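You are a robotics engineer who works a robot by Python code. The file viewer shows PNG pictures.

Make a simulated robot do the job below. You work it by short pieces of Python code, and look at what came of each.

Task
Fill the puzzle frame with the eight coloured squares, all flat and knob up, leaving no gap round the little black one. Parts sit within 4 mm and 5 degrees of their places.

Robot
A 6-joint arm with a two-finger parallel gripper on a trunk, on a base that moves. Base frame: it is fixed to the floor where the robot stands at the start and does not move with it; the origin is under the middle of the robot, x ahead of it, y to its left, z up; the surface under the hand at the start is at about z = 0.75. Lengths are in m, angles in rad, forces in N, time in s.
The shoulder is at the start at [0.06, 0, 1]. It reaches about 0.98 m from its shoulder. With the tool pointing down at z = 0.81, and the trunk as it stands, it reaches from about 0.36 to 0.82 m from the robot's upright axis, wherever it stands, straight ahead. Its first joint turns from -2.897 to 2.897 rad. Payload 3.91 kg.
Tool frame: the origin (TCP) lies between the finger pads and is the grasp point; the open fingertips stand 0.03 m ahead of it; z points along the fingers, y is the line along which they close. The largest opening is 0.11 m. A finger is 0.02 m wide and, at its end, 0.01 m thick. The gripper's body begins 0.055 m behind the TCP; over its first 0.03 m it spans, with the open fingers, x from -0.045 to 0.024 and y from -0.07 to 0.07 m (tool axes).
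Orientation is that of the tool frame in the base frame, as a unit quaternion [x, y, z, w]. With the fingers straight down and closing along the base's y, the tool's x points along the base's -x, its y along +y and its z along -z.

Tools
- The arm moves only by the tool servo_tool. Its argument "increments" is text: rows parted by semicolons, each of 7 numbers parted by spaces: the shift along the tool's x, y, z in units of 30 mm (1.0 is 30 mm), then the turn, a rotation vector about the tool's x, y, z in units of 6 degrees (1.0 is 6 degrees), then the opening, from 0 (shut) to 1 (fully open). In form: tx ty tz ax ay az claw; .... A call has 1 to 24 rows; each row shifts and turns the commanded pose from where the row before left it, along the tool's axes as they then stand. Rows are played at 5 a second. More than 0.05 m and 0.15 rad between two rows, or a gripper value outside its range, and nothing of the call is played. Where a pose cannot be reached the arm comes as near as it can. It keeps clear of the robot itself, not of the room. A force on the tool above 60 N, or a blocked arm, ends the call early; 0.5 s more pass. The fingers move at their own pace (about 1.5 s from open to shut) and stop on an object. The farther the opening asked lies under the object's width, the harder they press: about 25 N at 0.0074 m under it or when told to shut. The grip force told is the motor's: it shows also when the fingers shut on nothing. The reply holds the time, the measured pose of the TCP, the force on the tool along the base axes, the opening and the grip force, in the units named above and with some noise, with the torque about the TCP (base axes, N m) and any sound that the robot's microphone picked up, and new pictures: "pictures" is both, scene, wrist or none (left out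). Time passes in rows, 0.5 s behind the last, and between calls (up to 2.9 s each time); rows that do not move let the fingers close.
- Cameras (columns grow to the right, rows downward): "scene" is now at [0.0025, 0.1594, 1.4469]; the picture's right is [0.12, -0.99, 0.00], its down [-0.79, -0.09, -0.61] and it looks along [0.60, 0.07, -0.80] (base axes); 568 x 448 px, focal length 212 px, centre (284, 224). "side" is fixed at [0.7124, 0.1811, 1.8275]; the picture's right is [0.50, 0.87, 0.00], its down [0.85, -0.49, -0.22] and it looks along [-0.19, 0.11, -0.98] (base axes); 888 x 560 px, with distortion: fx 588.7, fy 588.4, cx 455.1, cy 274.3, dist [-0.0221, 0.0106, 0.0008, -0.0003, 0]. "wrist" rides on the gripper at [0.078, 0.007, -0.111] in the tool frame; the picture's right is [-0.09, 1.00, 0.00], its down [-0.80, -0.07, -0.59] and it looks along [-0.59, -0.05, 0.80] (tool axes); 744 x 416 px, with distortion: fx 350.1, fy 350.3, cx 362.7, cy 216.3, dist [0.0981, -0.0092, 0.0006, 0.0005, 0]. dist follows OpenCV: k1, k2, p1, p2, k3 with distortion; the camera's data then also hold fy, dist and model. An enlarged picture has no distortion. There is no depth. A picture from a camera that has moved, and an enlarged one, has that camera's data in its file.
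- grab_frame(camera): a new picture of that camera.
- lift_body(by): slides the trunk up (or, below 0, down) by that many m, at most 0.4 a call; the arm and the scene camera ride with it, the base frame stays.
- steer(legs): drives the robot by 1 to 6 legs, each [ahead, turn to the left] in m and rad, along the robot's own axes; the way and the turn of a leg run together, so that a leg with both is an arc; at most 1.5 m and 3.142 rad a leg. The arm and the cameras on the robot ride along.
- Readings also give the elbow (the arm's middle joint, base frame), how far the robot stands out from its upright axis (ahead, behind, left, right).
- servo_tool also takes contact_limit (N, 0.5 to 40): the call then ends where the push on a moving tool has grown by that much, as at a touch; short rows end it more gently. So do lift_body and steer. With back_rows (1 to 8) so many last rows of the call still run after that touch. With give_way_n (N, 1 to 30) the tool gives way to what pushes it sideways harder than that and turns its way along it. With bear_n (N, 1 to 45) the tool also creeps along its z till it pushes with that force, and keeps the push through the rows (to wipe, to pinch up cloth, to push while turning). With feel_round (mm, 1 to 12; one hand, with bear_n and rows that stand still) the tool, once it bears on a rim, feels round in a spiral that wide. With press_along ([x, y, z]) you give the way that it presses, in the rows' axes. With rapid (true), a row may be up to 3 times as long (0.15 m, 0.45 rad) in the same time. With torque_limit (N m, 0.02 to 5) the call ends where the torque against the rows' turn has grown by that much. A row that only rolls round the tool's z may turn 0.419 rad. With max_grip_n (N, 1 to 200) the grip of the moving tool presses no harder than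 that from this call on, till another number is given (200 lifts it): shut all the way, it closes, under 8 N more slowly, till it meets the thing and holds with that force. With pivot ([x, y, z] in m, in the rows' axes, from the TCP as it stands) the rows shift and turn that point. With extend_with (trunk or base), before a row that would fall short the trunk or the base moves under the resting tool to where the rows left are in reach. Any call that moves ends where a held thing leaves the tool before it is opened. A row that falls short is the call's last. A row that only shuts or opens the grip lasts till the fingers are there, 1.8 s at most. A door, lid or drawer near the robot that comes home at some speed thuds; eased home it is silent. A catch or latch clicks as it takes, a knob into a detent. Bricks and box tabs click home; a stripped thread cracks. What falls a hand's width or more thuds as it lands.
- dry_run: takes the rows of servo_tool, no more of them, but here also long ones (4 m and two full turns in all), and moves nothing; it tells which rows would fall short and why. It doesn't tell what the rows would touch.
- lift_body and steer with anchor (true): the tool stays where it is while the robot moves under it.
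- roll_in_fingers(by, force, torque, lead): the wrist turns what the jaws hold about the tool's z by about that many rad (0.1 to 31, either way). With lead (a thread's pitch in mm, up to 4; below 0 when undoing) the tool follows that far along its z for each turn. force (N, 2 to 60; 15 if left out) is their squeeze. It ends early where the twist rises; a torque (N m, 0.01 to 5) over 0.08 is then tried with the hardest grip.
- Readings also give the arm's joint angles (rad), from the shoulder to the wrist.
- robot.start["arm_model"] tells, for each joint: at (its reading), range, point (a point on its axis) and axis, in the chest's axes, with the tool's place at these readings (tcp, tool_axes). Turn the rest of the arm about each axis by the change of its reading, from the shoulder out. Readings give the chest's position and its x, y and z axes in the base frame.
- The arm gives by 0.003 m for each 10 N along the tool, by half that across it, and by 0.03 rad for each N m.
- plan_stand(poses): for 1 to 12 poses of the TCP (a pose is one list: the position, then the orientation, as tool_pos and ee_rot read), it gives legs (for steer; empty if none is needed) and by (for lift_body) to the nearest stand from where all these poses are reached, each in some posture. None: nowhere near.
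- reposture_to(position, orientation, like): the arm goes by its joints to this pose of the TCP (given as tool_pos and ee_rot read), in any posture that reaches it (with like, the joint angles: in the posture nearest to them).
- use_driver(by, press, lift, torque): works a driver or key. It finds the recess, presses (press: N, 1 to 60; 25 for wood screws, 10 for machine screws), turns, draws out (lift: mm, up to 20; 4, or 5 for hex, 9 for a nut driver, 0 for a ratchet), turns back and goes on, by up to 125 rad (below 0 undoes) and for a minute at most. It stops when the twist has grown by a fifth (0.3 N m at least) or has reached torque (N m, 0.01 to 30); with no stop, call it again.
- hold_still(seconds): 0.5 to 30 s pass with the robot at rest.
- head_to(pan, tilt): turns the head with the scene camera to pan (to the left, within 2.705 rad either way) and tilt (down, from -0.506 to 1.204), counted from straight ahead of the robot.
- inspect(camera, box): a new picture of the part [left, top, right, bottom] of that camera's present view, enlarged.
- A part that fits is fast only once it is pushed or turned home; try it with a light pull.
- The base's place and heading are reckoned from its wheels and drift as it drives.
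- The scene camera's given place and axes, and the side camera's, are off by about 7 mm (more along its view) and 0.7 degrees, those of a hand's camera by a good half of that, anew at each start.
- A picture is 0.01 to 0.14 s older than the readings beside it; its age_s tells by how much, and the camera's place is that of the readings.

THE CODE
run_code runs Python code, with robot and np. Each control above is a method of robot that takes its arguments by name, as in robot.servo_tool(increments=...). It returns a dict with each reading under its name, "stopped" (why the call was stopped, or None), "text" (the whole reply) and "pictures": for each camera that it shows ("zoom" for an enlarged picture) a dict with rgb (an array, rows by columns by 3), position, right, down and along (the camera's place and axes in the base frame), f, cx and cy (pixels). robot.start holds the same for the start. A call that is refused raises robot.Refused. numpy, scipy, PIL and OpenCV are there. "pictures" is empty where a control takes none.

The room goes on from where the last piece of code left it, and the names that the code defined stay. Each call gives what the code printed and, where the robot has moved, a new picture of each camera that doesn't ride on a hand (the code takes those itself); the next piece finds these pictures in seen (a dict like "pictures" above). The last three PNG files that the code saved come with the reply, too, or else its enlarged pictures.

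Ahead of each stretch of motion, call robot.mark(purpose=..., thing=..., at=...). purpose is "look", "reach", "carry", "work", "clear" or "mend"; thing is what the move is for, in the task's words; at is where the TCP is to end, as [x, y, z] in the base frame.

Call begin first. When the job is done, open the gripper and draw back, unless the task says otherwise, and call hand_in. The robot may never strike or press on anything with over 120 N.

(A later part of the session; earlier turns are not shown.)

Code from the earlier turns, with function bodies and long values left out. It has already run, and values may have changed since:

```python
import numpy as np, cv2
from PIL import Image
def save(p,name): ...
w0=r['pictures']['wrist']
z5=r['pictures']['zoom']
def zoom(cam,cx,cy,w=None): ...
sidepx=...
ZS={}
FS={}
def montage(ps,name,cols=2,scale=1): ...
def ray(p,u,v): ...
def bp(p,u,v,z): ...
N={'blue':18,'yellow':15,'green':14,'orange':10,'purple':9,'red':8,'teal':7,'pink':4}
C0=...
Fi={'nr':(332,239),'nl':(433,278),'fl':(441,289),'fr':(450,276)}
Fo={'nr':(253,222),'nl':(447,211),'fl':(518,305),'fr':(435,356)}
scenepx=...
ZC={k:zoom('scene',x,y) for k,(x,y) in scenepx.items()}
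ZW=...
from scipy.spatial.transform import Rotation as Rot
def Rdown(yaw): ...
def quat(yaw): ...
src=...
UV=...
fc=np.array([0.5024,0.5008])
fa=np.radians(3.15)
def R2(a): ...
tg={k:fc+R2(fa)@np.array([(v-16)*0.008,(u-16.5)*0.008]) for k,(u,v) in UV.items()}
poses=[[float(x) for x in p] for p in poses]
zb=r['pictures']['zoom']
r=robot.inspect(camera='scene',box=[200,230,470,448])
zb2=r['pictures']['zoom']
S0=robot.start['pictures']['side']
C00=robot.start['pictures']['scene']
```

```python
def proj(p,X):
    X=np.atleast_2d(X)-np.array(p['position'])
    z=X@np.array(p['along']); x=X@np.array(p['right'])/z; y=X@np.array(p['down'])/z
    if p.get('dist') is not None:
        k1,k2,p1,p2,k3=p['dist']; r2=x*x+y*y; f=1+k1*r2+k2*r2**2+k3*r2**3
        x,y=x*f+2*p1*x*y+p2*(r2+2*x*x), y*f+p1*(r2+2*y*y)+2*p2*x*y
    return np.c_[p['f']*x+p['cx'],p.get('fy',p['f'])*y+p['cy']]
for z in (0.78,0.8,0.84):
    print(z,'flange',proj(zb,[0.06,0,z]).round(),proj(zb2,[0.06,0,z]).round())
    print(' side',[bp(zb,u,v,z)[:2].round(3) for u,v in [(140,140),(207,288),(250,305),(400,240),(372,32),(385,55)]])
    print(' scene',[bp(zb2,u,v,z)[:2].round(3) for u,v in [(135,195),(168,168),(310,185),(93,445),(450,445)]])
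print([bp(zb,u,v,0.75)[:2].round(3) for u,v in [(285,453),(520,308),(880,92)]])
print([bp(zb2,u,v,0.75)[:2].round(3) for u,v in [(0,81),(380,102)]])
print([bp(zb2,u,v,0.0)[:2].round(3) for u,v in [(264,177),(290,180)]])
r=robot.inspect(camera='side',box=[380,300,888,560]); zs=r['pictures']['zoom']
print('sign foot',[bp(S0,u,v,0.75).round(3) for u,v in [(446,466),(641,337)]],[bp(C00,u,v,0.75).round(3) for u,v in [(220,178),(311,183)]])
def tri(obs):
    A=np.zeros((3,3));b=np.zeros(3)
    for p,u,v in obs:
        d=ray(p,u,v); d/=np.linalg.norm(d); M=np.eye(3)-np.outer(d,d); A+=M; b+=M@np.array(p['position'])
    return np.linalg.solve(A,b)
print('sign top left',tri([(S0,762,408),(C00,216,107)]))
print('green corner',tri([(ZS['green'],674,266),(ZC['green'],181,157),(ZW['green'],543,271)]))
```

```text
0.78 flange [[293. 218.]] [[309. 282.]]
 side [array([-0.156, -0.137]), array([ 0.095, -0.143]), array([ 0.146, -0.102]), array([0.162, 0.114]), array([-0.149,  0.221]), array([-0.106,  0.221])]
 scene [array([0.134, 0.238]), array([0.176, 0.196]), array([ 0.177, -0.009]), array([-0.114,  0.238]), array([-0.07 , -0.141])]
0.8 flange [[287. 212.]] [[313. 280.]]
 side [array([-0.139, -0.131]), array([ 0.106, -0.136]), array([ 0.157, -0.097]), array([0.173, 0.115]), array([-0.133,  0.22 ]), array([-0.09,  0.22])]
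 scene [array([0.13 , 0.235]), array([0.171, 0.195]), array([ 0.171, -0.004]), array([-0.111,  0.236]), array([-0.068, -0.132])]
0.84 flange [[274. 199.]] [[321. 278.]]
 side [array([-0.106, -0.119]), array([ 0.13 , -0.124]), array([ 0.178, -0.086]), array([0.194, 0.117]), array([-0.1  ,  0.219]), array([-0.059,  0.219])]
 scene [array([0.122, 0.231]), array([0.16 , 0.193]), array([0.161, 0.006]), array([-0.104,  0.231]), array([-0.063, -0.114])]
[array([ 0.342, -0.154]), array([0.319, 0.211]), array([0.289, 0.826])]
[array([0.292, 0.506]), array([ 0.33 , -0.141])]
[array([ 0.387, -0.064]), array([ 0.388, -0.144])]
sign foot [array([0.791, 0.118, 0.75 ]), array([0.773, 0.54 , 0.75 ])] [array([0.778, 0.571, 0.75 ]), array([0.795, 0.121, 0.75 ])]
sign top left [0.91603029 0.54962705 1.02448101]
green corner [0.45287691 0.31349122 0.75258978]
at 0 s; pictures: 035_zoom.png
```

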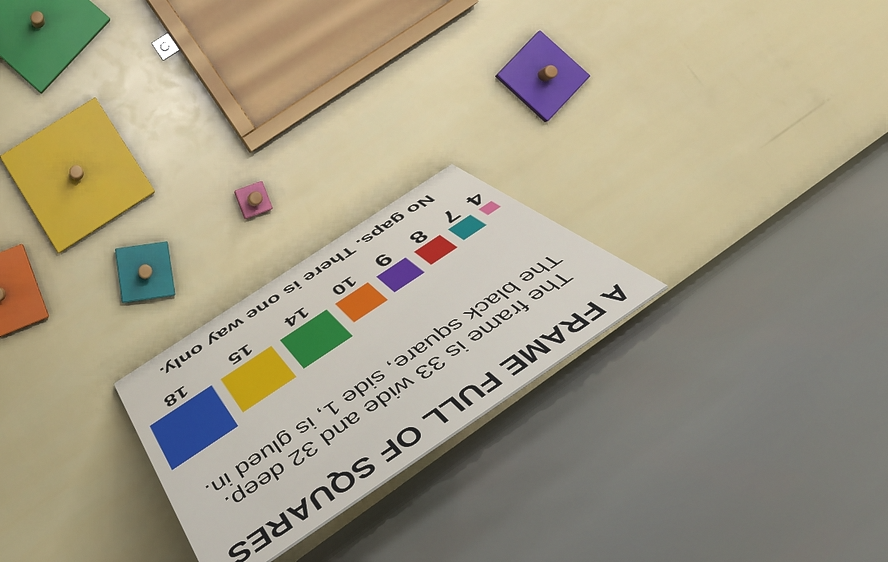

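```python
FW0={'L':zoom('wrist',235,200),'R':zoom('wrist',520,178),'g':zoom('wrist',370,40),'k':zoom('wrist',390,185)}
montage(list(FW0.values()),'a.png',cols=2)
for k,p in FW0.items(): print(k,{a:b for a,b in p.items() if a!='rgb'})
r=robot.grab_frame(camera='wrist'); print(r['text']); print(r.keys())
for i in range(4):
    r=robot.grab_frame(camera='wrist'); p=r['pictures']['wrist']; print(p['position'],p['right'],p['along'], r.get('tool_pos'))
```

```text
L {'position': array([0.3018, 0.2074, 1.2068]), 'right': array([8.850e-02, 9.961e-01, 1.000e-04]), 'down': array([ 0.8009, -0.0712,  0.5947]), 'along': array([ 0.5923, -0.0526, -0.804 ]), 'f': 2127.6, 'cx': 1132.3, 'cy': 309.8, 'age_s': 0.021}
R {'position': array([0.3018, 0.2074, 1.2068]), 'right': array([8.850e-02, 9.961e-01, 1.000e-04]), 'down': array([ 0.8009, -0.0712,  0.5947]), 'along': array([ 0.5923, -0.0526, -0.804 ]), 'f': 2137.7, 'cx': -562.2, 'cy': 442.5, 'age_s': 0.021}
g {'position': array([0.3018, 0.2074, 1.2068]), 'right': array([8.850e-02, 9.961e-01, 1.000e-04]), 'down': array([ 0.8009, -0.0712,  0.5947]), 'along': array([ 0.5923, -0.0526, -0.804 ]), 'f': 2138.6, 'cx': 328.8, 'cy': 1260.2, 'age_s': 0.021}
k {'position': array([0.3018, 0.2074, 1.2068]), 'right': array([8.850e-02, 9.961e-01, 1.000e-04]), 'down': array([ 0.8009, -0.0712,  0.5947]), 'along': array([ 0.5923, -0.0526, -0.804 ]), 'f': 2110.5, 'cx': 209.2, 'cy': 399.2, 'age_s': 0.021}
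taken
dict_keys(['stopped', 'text', 'taken', 'pictures'])
[0.3018 0.2074 1.2068] [8.850e-02 9.961e-01 1.000e-04] [ 0.5923 -0.0526 -0.804 ] None
[0.3018 0.2074 1.2068] [8.850e-02 9.961e-01 1.000e-04] [ 0.5923 -0.0526 -0.804 ] None
[0.3018 0.2074 1.2068] [8.850e-02 9.961e-01 1.000e-04] [ 0.5923 -0.0526 -0.804 ] None
[0.3018 0.2074 1.2068] [8.850e-02 9.961e-01 1.000e-04] [ 0.5923 -0.0526 -0.804 ] None
at 0 s; pictures: a.png
```

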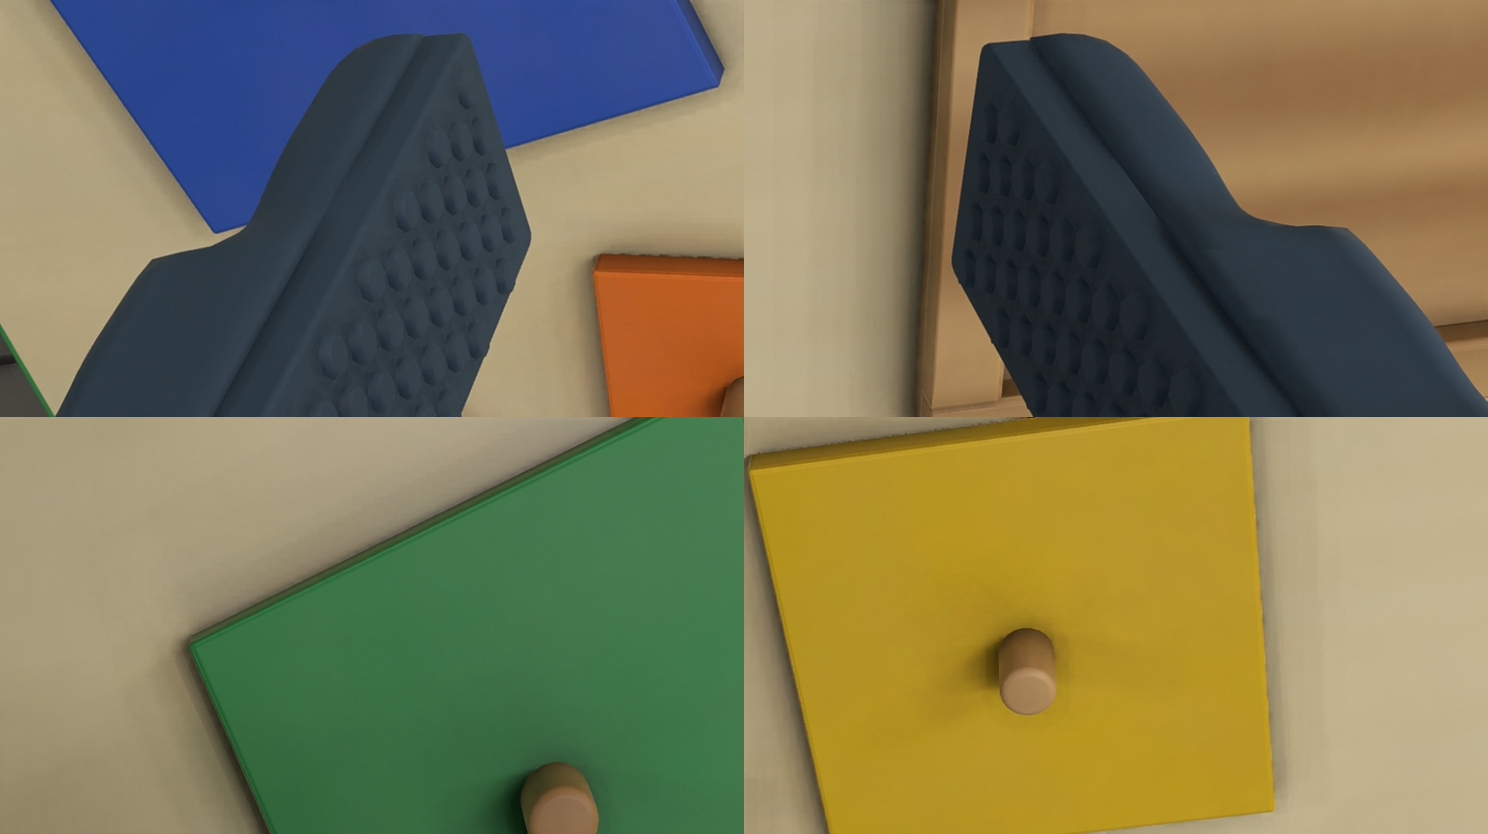

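```python
lib = r'''
import numpy as np, cv2
from scipy.ndimage import map_coordinates, gaussian_filter, gaussian_filter1d
from scipy.optimize import least_squares
from scipy.spatial.transform import Rotation as Rot
def camR(p):
    R=np.c_[p['right'],p['down'],p['along']]; U,_,V=np.linalg.svd(R); return U@V
def pproj(p,R,o,X):
    Y=(np.atleast_2d(X)-o)@R; x=Y[:,0]/Y[:,2]; y=Y[:,1]/Y[:,2]
    if p.get('dist') is not None:
        k1,k2,p1,p2,k3=p['dist']; r2=x*x+y*y; f=1+k1*r2+k2*r2**2+k3*r2**3
        x,y=x*f+2*p1*x*y+p2*(r2+2*x*x), y*f+p1*(r2+2*y*y)+2*p2*x*y
    return np.c_[p['f']*x+p['cx'],p.get('fy',p['f'])*y+p['cy']]
def nrm(p,uv):
    uv=np.asarray(uv,float).reshape(-1,2)
    if p.get('dist') is not None:
        K=np.array([[p['f'],0,p['cx']],[0,p.get('fy',p['f']),p['cy']],[0,0,1]])
        xy=cv2.undistortPoints(uv[:,None,:],K,np.array(p['dist']))[:,0]
    else: xy=(uv-[p['cx'],p['cy']])/p['f']
    d=np.c_[xy,np.ones(len(xy))]; return d/np.linalg.norm(d,axis=1)[:,None]
def samp(img,uv):
    # pixel centres at +0.5
    return np.stack([map_coordinates(img[...,c],[uv[...,1]-PIX0,uv[...,0]-PIX0],order=1,mode='nearest') for c in range(img.shape[2])],-1)
PIX0=0.5
def fimg(p):
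    if '_f' not in p: p['_f']=gaussian_filter(np.asarray(p['rgb'],np.float32),(0.7,0.7,0))
    return p['_f']
def strip(p,R,o,A,B,out,w=0.004,n=120,m=81):
    t=np.linspace(0,1,n); s=np.linspace(-w,w,m)
    X=A+(B-A)*t[:,None,None]+s[None,:,None]*out
    uv=pproj(p,R,o,X.reshape(-1,3)).reshape(n,m,2)
    H,W=p['rgb'].shape[:2]
    ok=((uv[...,0]>1)&(uv[...,0]<W-1)&(uv[...,1]>1)&(uv[...,1]<H-1)).all(1)
    return samp(fimg(p),uv),s,uv,ok
'''
open('lib.py','w').write(lib); exec(lib)
import matplotlib
print(matplotlib.__version__)
```

```text
Traceback (most recent call last):
  File "code8", line 37, in <module>
    import matplotlib
ModuleNotFoundError: No module named 'matplotlib'
at 0 s; pictures: none, as the robot has not moved
```

```python
exec(open('lib.py').read())
st=robot.start
Rt0=Rot.from_quat(st['ee_rot']).as_matrix(); pt0=np.array(st['tool_pos'])
Rc_nom=Rt0.T@camR(w0); oc_nom=Rt0.T@(w0['position']-pt0)
print(oc_nom,Rc_nom.round(4))
for k,sg in (('L',-1),('R',1)):
    print(k,pproj(FW0[k],Rc_nom,np.array([0.078,0.007,-0.111]),np.array([[0.01,sg*0.055,0.03],[-0.01,sg*0.055,0.03]])).round())
ims=[]
for k,(x,y) in (('green',(674,266)),('green',(453,501)),('purple',(293,283)),('purple',(590,282)),('pink',(445,280))):
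    im=ZS[k]['rgb'][max(y-60,0):y+60,x-60:x+60]; ims.append(cv2.resize(im,None,fx=4,fy=4,interpolation=cv2.INTER_CUBIC))
im=FS['nr']['rgb'][260:380,580:700]; ims.append(cv2.resize(im,None,fx=4,fy=4,interpolation=cv2.INTER_CUBIC))
for k,(x,y) in (('nr',(300,240)),('nl',(450,265)),('fl',(460,290))):
    im=FS[k]['rgb'][max(y-60,0):y+60,x-60:x+60]; ims.append(cv2.resize(im,None,fx=4,fy=4,interpolation=cv2.INTER_CUBIC))
montage(ims,'a.png',cols=3)
```

```text
[ 0.0779  0.0069 -0.1101] [[-8.850e-02 -8.008e-01 -5.923e-01]
 [ 9.961e-01 -7.120e-02 -5.260e-02]
 [-1.000e-04 -5.946e-01  8.040e-01]]
L [[376. -29.]
 [452. 197.]]
R [[199. -22.]
 [167. 222.]]
at 0 s; pictures: a.png
```

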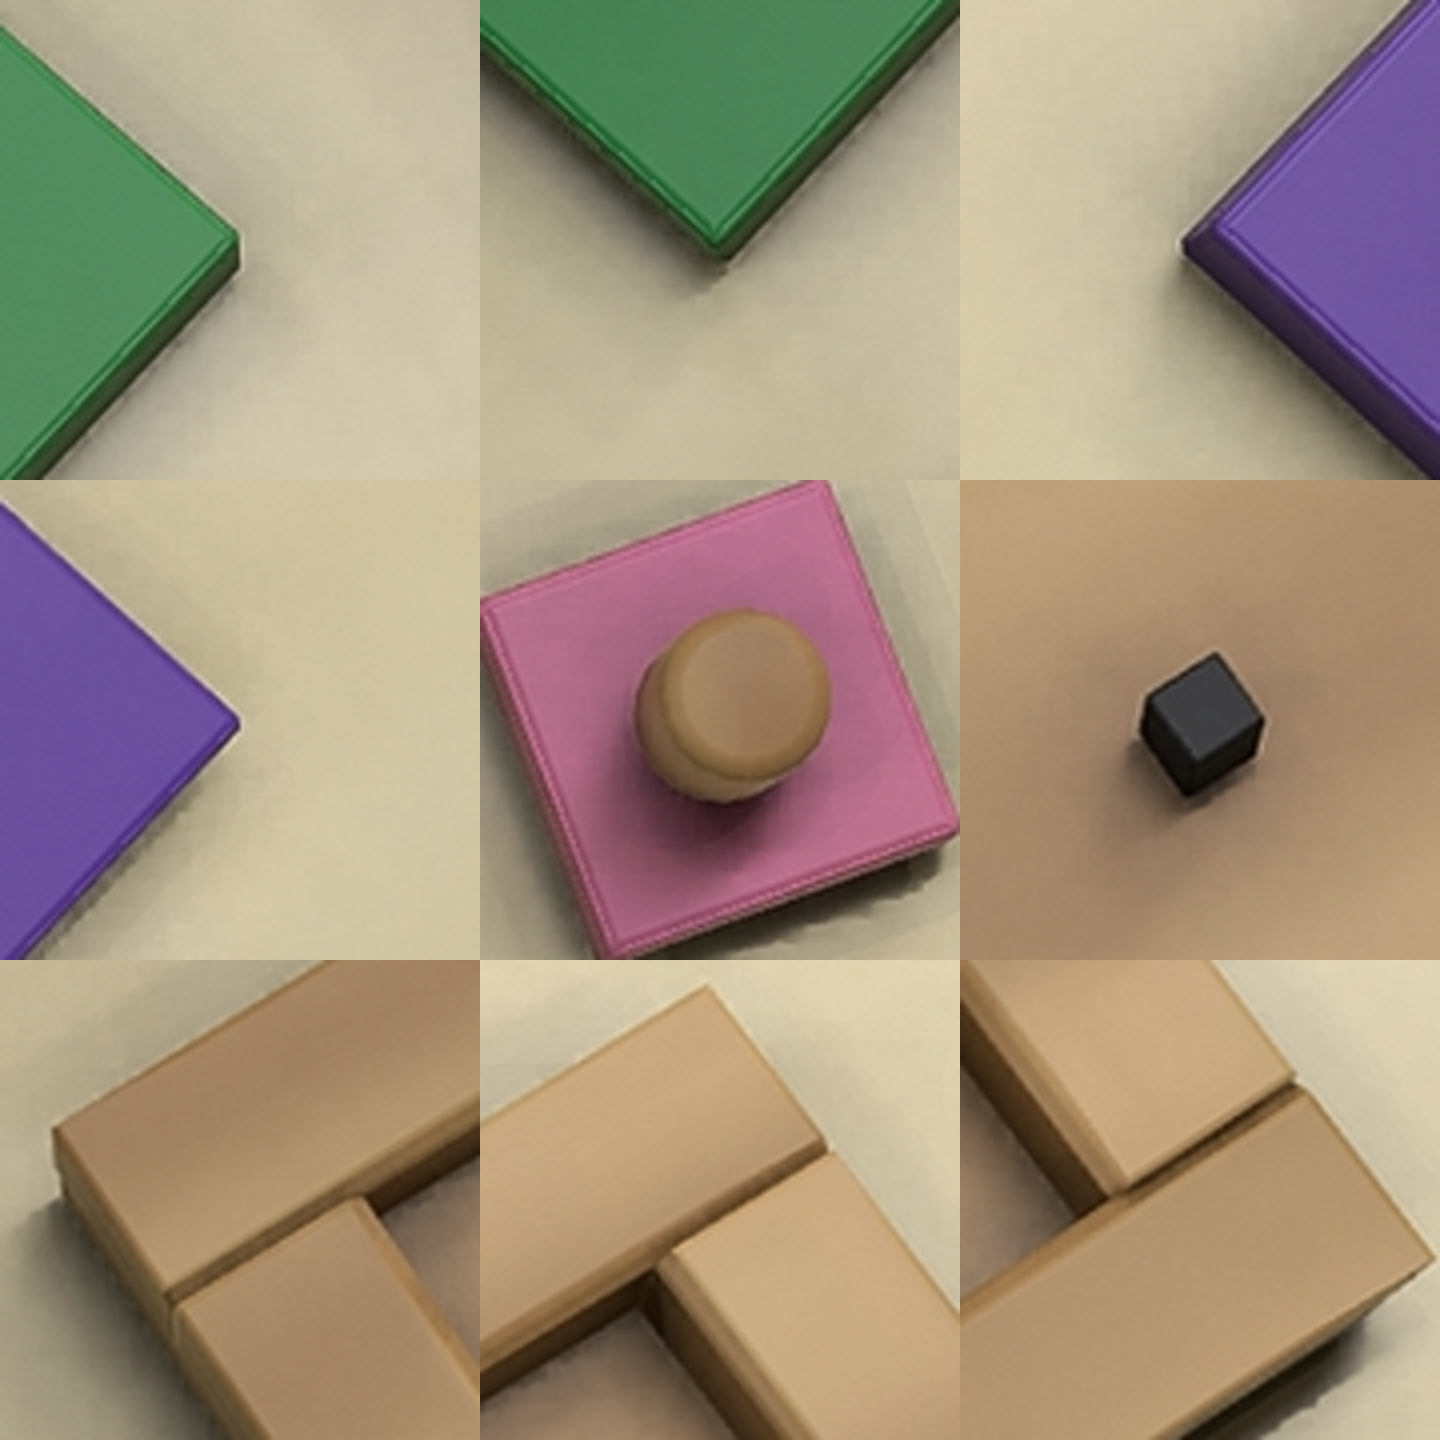

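```python
lib2 = r'''
N={'blue':18,'yellow':15,'green':14,'orange':10,'purple':9,'red':8,'teal':7,'pink':4}
HUE={'blue':(215,235),'yellow':(42,56),'green':(115,150),'orange':(15,30),'purple':(255,280),'red':(-10,8),'teal':(170,195),'pink':(315,345)}
def R2(a): return np.array([[np.cos(a),-np.sin(a)],[np.sin(a),np.cos(a)]])
def Rz(a): return Rot.from_euler('z',a).as_matrix()
def chroma(c):
    l=np.log(np.maximum(c,0)+6.0); return l-l.mean(-1,keepdims=True)
def hue_sat(c):
    h=cv2.cvtColor(np.asarray(c,np.float32).reshape(-1,1,3)/255,cv2.COLOR_RGB2HSV).reshape(-1,3); return h
def is_col(c,k):
    h=hue_sat(c); a,b=HUE[k]; hh=np.where(h[:,0]>b+90,h[:,0]-360,h[:,0])
    smin={'yellow':0.62,'orange':0.6,'blue':0.55,'pink':0.25,'purple':0.33}.get(k,0.4)
    return (hh>a-4)&(hh<b+4)&(h[:,1]>smin)&(h[:,2]>0.2)
def is_bg(c):
    h=hue_sat(c); return (h[:,0]>15)&(h[:,0]<70)&(h[:,1]<0.6)&(h[:,2]>0.25)
def side_dirs(i,M):
    n=M@np.array([np.cos(i*np.pi/2),np.sin(i*np.pi/2),0]); t=np.cross(M[:,2],n); return n,t
def tile_edges(p,R,o,k,c,M,h,th,w=0.003,bgonly=True,n=40):
    """c: centre of the top face, M: axes. returns list of (side, top?, uv)"""
    out=[]
    for i in range(4):
        nn,t=side_dirs(i,M); e=c+nn*h
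        facing=(o-e)@nn/abs((o-e)@M[:,2])
        top=facing<0.0
        e=e-M[:,2]*(0.0007 if top else th-0.0005)
        L=h-max(0.003,0.08*h)
        if ((np.array([e-t*L,e+t*L])-o)@R[:,2]).min()<0.02: continue
        S,s,uv,ok=strip(p,R,o,e-t*L,e+t*L,nn,w=w,n=n,m=61)
        ci=S[:,:8].mean(1); co=S[:,-6:].mean(1)
        cin=samp(fimg(p),pproj(p,R,o,(c+nn*(h-0.004))+np.linspace(-L,L,n)[:,None]*t))
        good=ok&is_col(cin,k)&(is_bg(co) if bgonly else ~is_col(co,k))
        pts=[]
        for j in np.where(good)[0]:
            a=chroma(cin[j]); b=chroma(co[j]); q=(chroma(S[j])-b)@(a-b)/((a-b)@(a-b))
            thr=0.5 if top else 0.4
            idx=np.where((q[:-1]>=thr)&(q[1:]<thr))[0]
            if len(idx)==0: continue
            m=idx[-1]; f=(q[m]-thr)/(q[m]-q[m+1]); pts.append(uv[j,m]*(1-f)+uv[j,m+1]*f)
        if len(pts)>=6: out.append((i,top,np.array(pts),facing))
    return out
def line_res(d,o,P,t,nn):
    """signed distance (m, outward +) of rays from the line P+s t, and range"""
    m=np.cross(d,t); m/=np.linalg.norm(m,axis=1)[:,None]; m*=np.sign(m@nn)[:,None]
    r=m@(o-P)
    dt=d@t; s=(d@(P-o)-dt*((P-o)@t))/(1-dt**2)
    return r,s
def tile_line(i,top,c,M,h,th,ct,cb,o):
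    nn,t=side_dirs(i,M); e=c+nn*h
    if top:
        if (e-o)@nn>abs((o-e)@M[:,2]): return e-nn*ct,t,nn
        return e-M[:,2]*ct,t,nn
    return e-M[:,2]*(th-cb),t,nn
def draw(p,R,o,lines,pts=(),name=None):
    im=np.ascontiguousarray(np.asarray(p['rgb']).astype(np.uint8)).copy()
    for A,B in lines:
        X=A+(B-A)*np.linspace(0,1,30)[:,None]; X=X[(X-o)@R[:,2]>0.02]
        if len(X)<2: continue
        uv=pproj(p,R,o,X)-PIX0; uv=uv[(abs(uv)<3000).all(1)]
        if len(uv)>1: cv2.polylines(im,[(uv*16).round().astype(np.int32)],False,(255,0,255),1,cv2.LINE_AA,4)
    for uv in pts:
        for u in uv: cv2.circle(im,tuple(((u-PIX0)*16).round().astype(int)),16,(255,255,255),-1,cv2.LINE_AA,4)
    return im
def rect_lines(c,M,hx,hy):
    P=[c+M@np.array([a*hx,b*hy,0]) for a,b in ((1,1),(-1,1),(-1,-1),(1,-1))]
    return [(P[i],P[(i+1)%4]) for i in range(4)]
'''
open('lib2.py','w').write(lib2); exec(lib2)
ims=[]
for k in N:
    p=ZS[k]; R=camR(p); o=np.array(p['position']); x,y,a=src[k]
    c=np.array([x,y,0.758]); M=Rz(np.radians(a)); h=(N[k]*0.00795-0.0011)/2
    E=tile_edges(p,R,o,k,c,M,h,0.008)
    print(k,[(i,int(top),len(uv),round(f,2),(line_res(nrm(p,uv)@R.T,o,*tile_line(i,top,c,M,h,0.008,0.0007,0.0005,o))[0].mean()*1e3).round(2),(line_res(nrm(p,uv)@R.T,o,*tile_line(i,top,c,M,h,0.008,0.0007,0.0005,o))[0].std()*1e3).round(2)) for i,top,uv,f in E])
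    ims.append(draw(p,R,o,[],[e[2] for e in E]))
montage([ims[i] for i in (0,2,4,7)],'a.png')
```

```text
blue [(0, 0, 40, np.float64(0.16), np.float64(-0.64), np.float64(0.09)), (1, 0, 40, np.float64(0.07), np.float64(0.12), np.float64(0.12)), (2, 1, 40, np.float64(-0.3), np.float64(0.37), np.float64(0.05)), (3, 1, 40, np.float64(-0.2), np.float64(0.57), np.float64(0.07))]
yellow [(0, 0, 40, np.float64(0.06), np.float64(0.93), np.float64(0.05)), (1, 1, 21, np.float64(-0.07), np.float64(0.33), np.float64(0.03)), (2, 1, 33, np.float64(-0.17), np.float64(0.31), np.float64(0.02)), (3, 1, 40, np.float64(-0.04), np.float64(0.61), np.float64(0.03))]
green [(0, 0, 37, np.float64(0.19), np.float64(-0.6), np.float64(0.13)), (1, 1, 40, np.float64(-0.18), np.float64(-0.05), np.float64(0.05)), (2, 1, 40, np.float64(-0.3), np.float64(0.2), np.float64(0.04)), (3, 0, 37, np.float64(0.08), np.float64(0.1), np.float64(0.07))]
orange [(0, 0, 40, np.float64(0.0), np.float64(1.28), np.float64(0.2)), (1, 0, 40, np.float64(0.08), np.float64(-0.19), np.float64(0.06)), (2, 1, 40, np.float64(-0.08), np.float64(0.27), np.float64(0.06)), (3, 1, 40, np.float64(-0.16), np.float64(0.85), np.float64(0.05))]
purple [(0, 1, 40, np.float64(-0.18), np.float64(0.43), np.float64(0.06)), (1, 1, 40, np.float64(-0.47), np.float64(0.83), np.float64(0.03)), (2, 0, 40, np.float64(0.11), np.float64(-0.32), np.float64(0.09)), (3, 0, 40, np.float64(0.41), np.float64(-0.69), np.float64(0.03))]
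red [(0, 0, 40, np.float64(0.1), np.float64(-0.46), np.float64(0.07)), (1, 0, 40, np.float64(0.15), np.float64(-0.1), np.float64(0.04)), (2, 1, 40, np.float64(-0.16), np.float64(0.5), np.float64(0.05)), (3, 1, 40, np.float64(-0.21), np.float64(0.63), np.float64(0.06))]
teal [(0, 1, 40, np.float64(-0.01), np.float64(0.21), np.float64(0.03)), (1, 1, 40, np.float64(-0.04), np.float64(0.01), np.float64(0.03)), (2, 1, 40, np.float64(-0.04), np.float64(0.1), np.float64(0.01)), (3, 1, 40, np.float64(-0.01), np.float64(0.28), np.float64(0.04))]
pink [(0, 0, 40, np.float64(0.02), np.float64(0.24), np.float64(0.05)), (1, 1, 40, np.float64(-0.16), np.float64(0.42), np.float64(0.05)), (2, 1, 40, np.float64(-0.05), np.float64(0.29), np.float64(0.04)), (3, 0, 40, np.float64(0.13), np.float64(-0.14), np.float64(0.05))]
at 0 s; pictures: a.png
```

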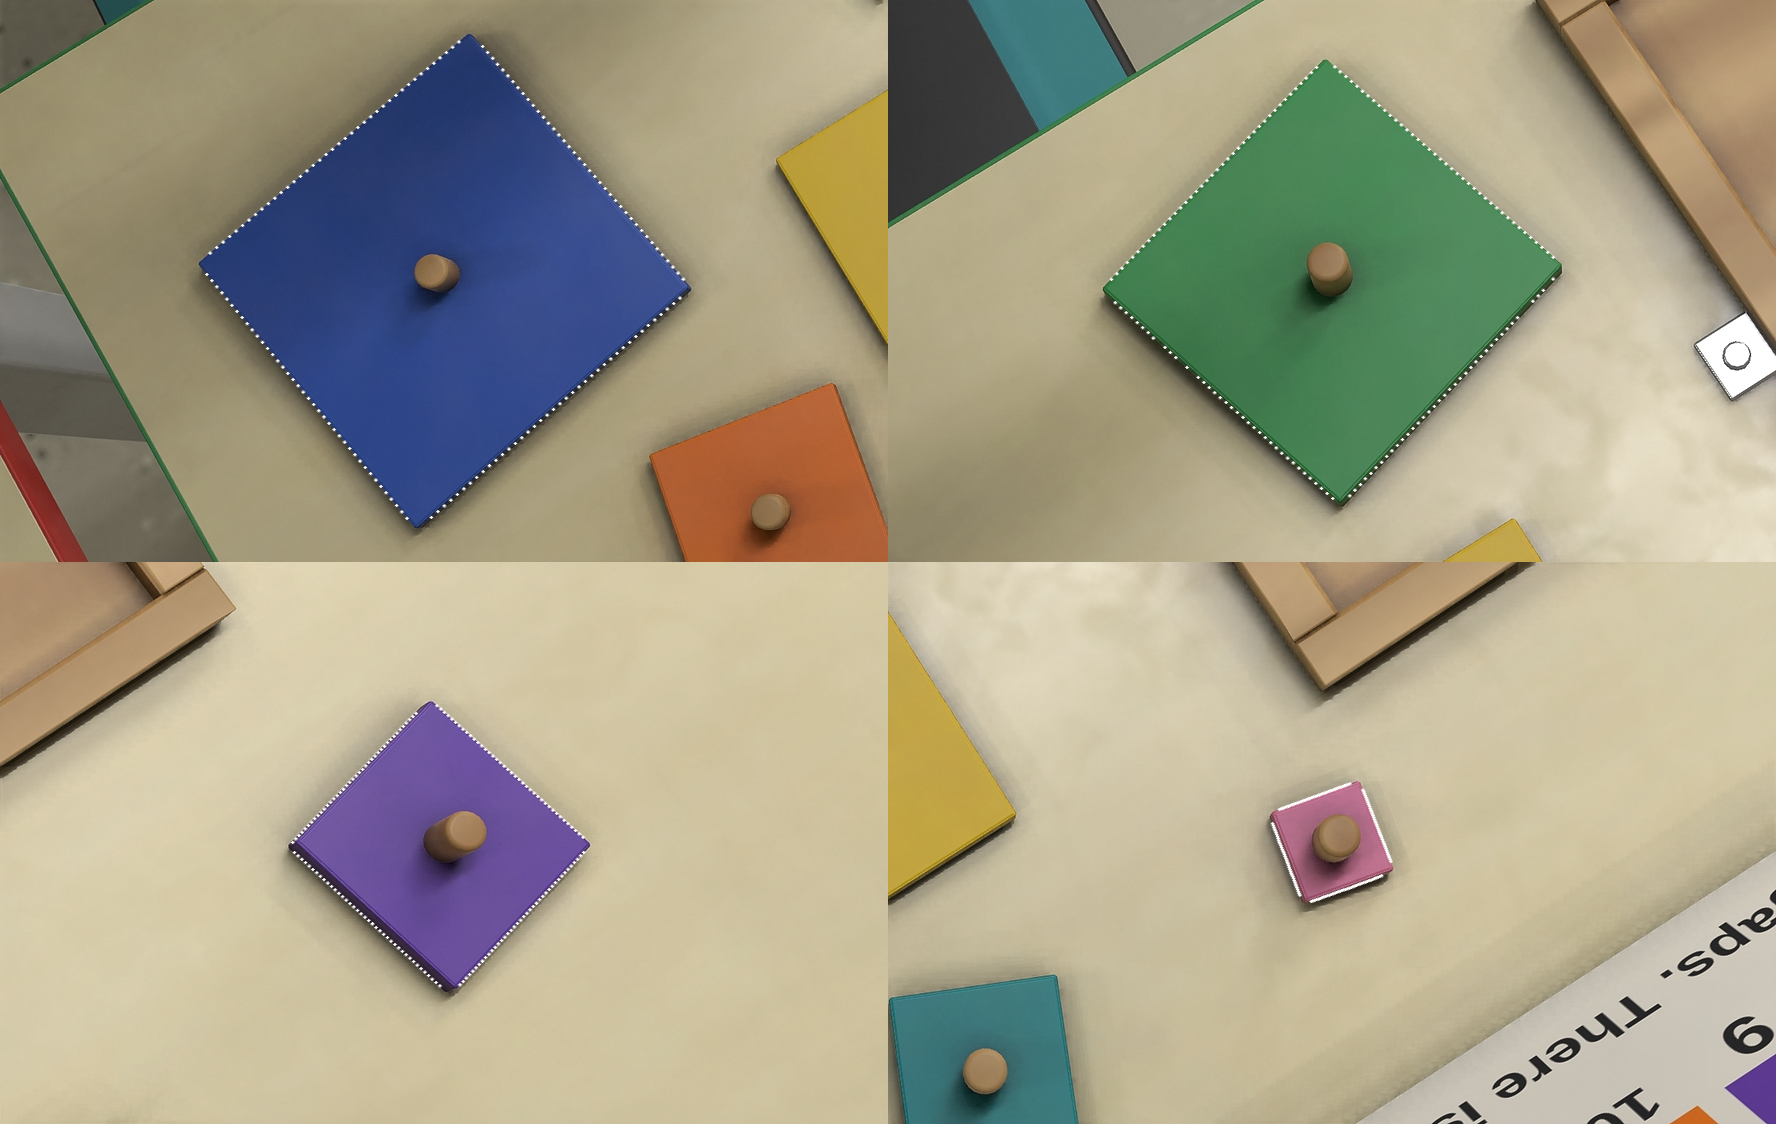

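```python
robot.mark(purpose='reach',thing='puzzle frame and coloured squares',at=[0.41,0.53,1.097])
r=robot.steer(legs=[[-0.10,1.45],[0.345,0],[0.08,-1.45]]); print(r['text']); last=r
w1=robot.grab_frame(camera='wrist')['pictures']['wrist']; save(w1,'a.png'); print({a:b for a,b in w1.items() if a!='rgb'})
```

```text
clock: 10.1
tool_pos: [0.4184, 0.5534, 1.0975]
ee_rot: [-0.011, 1.0, 0.0, -0.002]
ft_force: [0.3, -0.3, 0.4]
torque: [0.0, 0.01, 0.02]
finger_gap: 0.1099
gripper_force: 0.1
joint angles: [-0.557, -0.045, 0.0, 1.99, 0.002, 1.201, 0.557]
elbow: [0.1208, 0.357, 1.3996]
trunk travel left (down, up): [-0.425, 0.185]
robot x, y, heading: [0.0397, 0.3425, 0.024]
stands out: [0.435, 0.26, 0.27, 0.263]
chest position: [0.0426, 0.3448, 1.0016]
chest axes: [[0.9998, 0.0215, 0.0], [-0.0215, 0.9998, 0.0001], [0.0, -0.0001, 1.0]]
head pan, tilt: [0.117, 0.92]
{'position': array([0.34  , 0.5572, 1.2072]), 'right': array([ 0.0661,  0.9978, -0.0015]), 'down': array([ 0.8044, -0.0524,  0.5918]), 'along': array([ 0.5904, -0.0403, -0.8061]), 'f': 350.1, 'cx': 362.7, 'cy': 216.3, 'fy': 350.3, 'dist': array([ 0.0981, -0.0092,  0.0006,  0.0005,  0.    ]), 'model': 'radial', 'age_s': 0.045}
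at 10 s; pictures: scene, side, a.png
```

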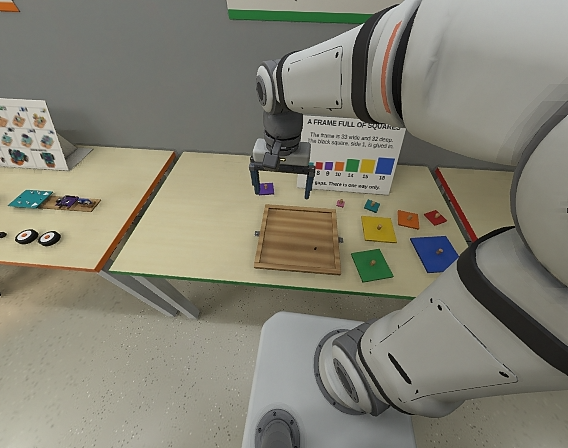

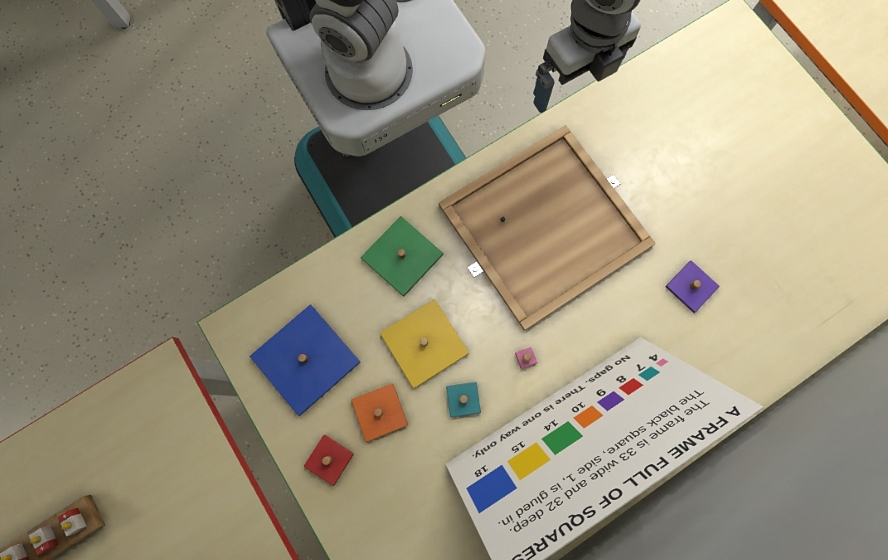

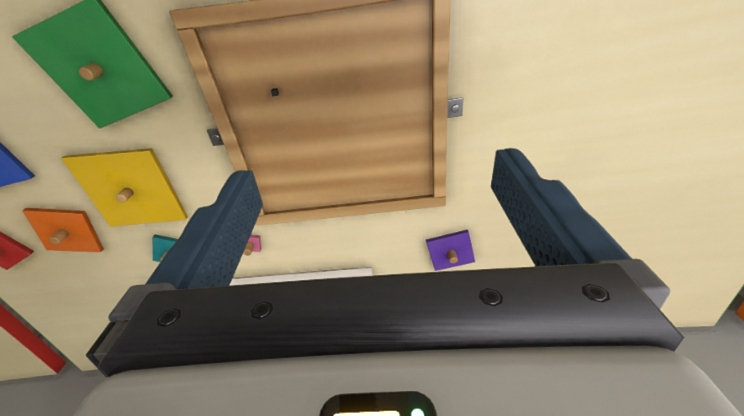

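```python
W1={k:zoom('wrist',x,y,w) for k,(x,y,w) in {'nr':(230,50,200),'nl':(400,50,200),'fl':(430,210,200),'fr':(260,190,200),'green':(115,65,230),'yellow':(110,205,230)}.items()}
montage([W1[k] for k in ('nr','nl','fr','fl','green','yellow')],'a.png',cols=2)
W1['purple']=zoom('wrist',450,245)
C1={k:zoom('scene',x,y,w) for k,(x,y,w) in {'frame':(298,240,110),'green':(380,250,100),'red':(410,220,95),'pink':(355,210,95)}.items()}
montage(list(C1.values()),'b.png',cols=2)
H1=zoom('side',580,60); save(H1,'c.png')
oc_nom=np.array([0.078,0.007,-0.111])
def toolpose(p):
    Rt=camR(p)@Rc_nom.T; return Rt, np.array(p['position'])-Rt@oc_nom
for p,rr in ((w0,st),(w1,last)):
    Rt,pt=toolpose(p); print(pt.round(4),rr['tool_pos'],Rot.from_matrix(Rt).as_quat().round(4),rr['ee_rot'])
```

```text
[0.3798 0.2004 1.0958] [0.3797, 0.2005, 1.0967] [0. 1. 0. 0.] [0.0, 1.0, 0.0, 0.0]
[0.4177 0.5518 1.0959] [0.4184, 0.5534, 1.0975] [-1.120e-02  9.999e-01 -6.000e-04 -1.800e-03] [-0.011, 1.0, 0.0, -0.002]
at 10 s; pictures: a.png, b.png, c.png
```

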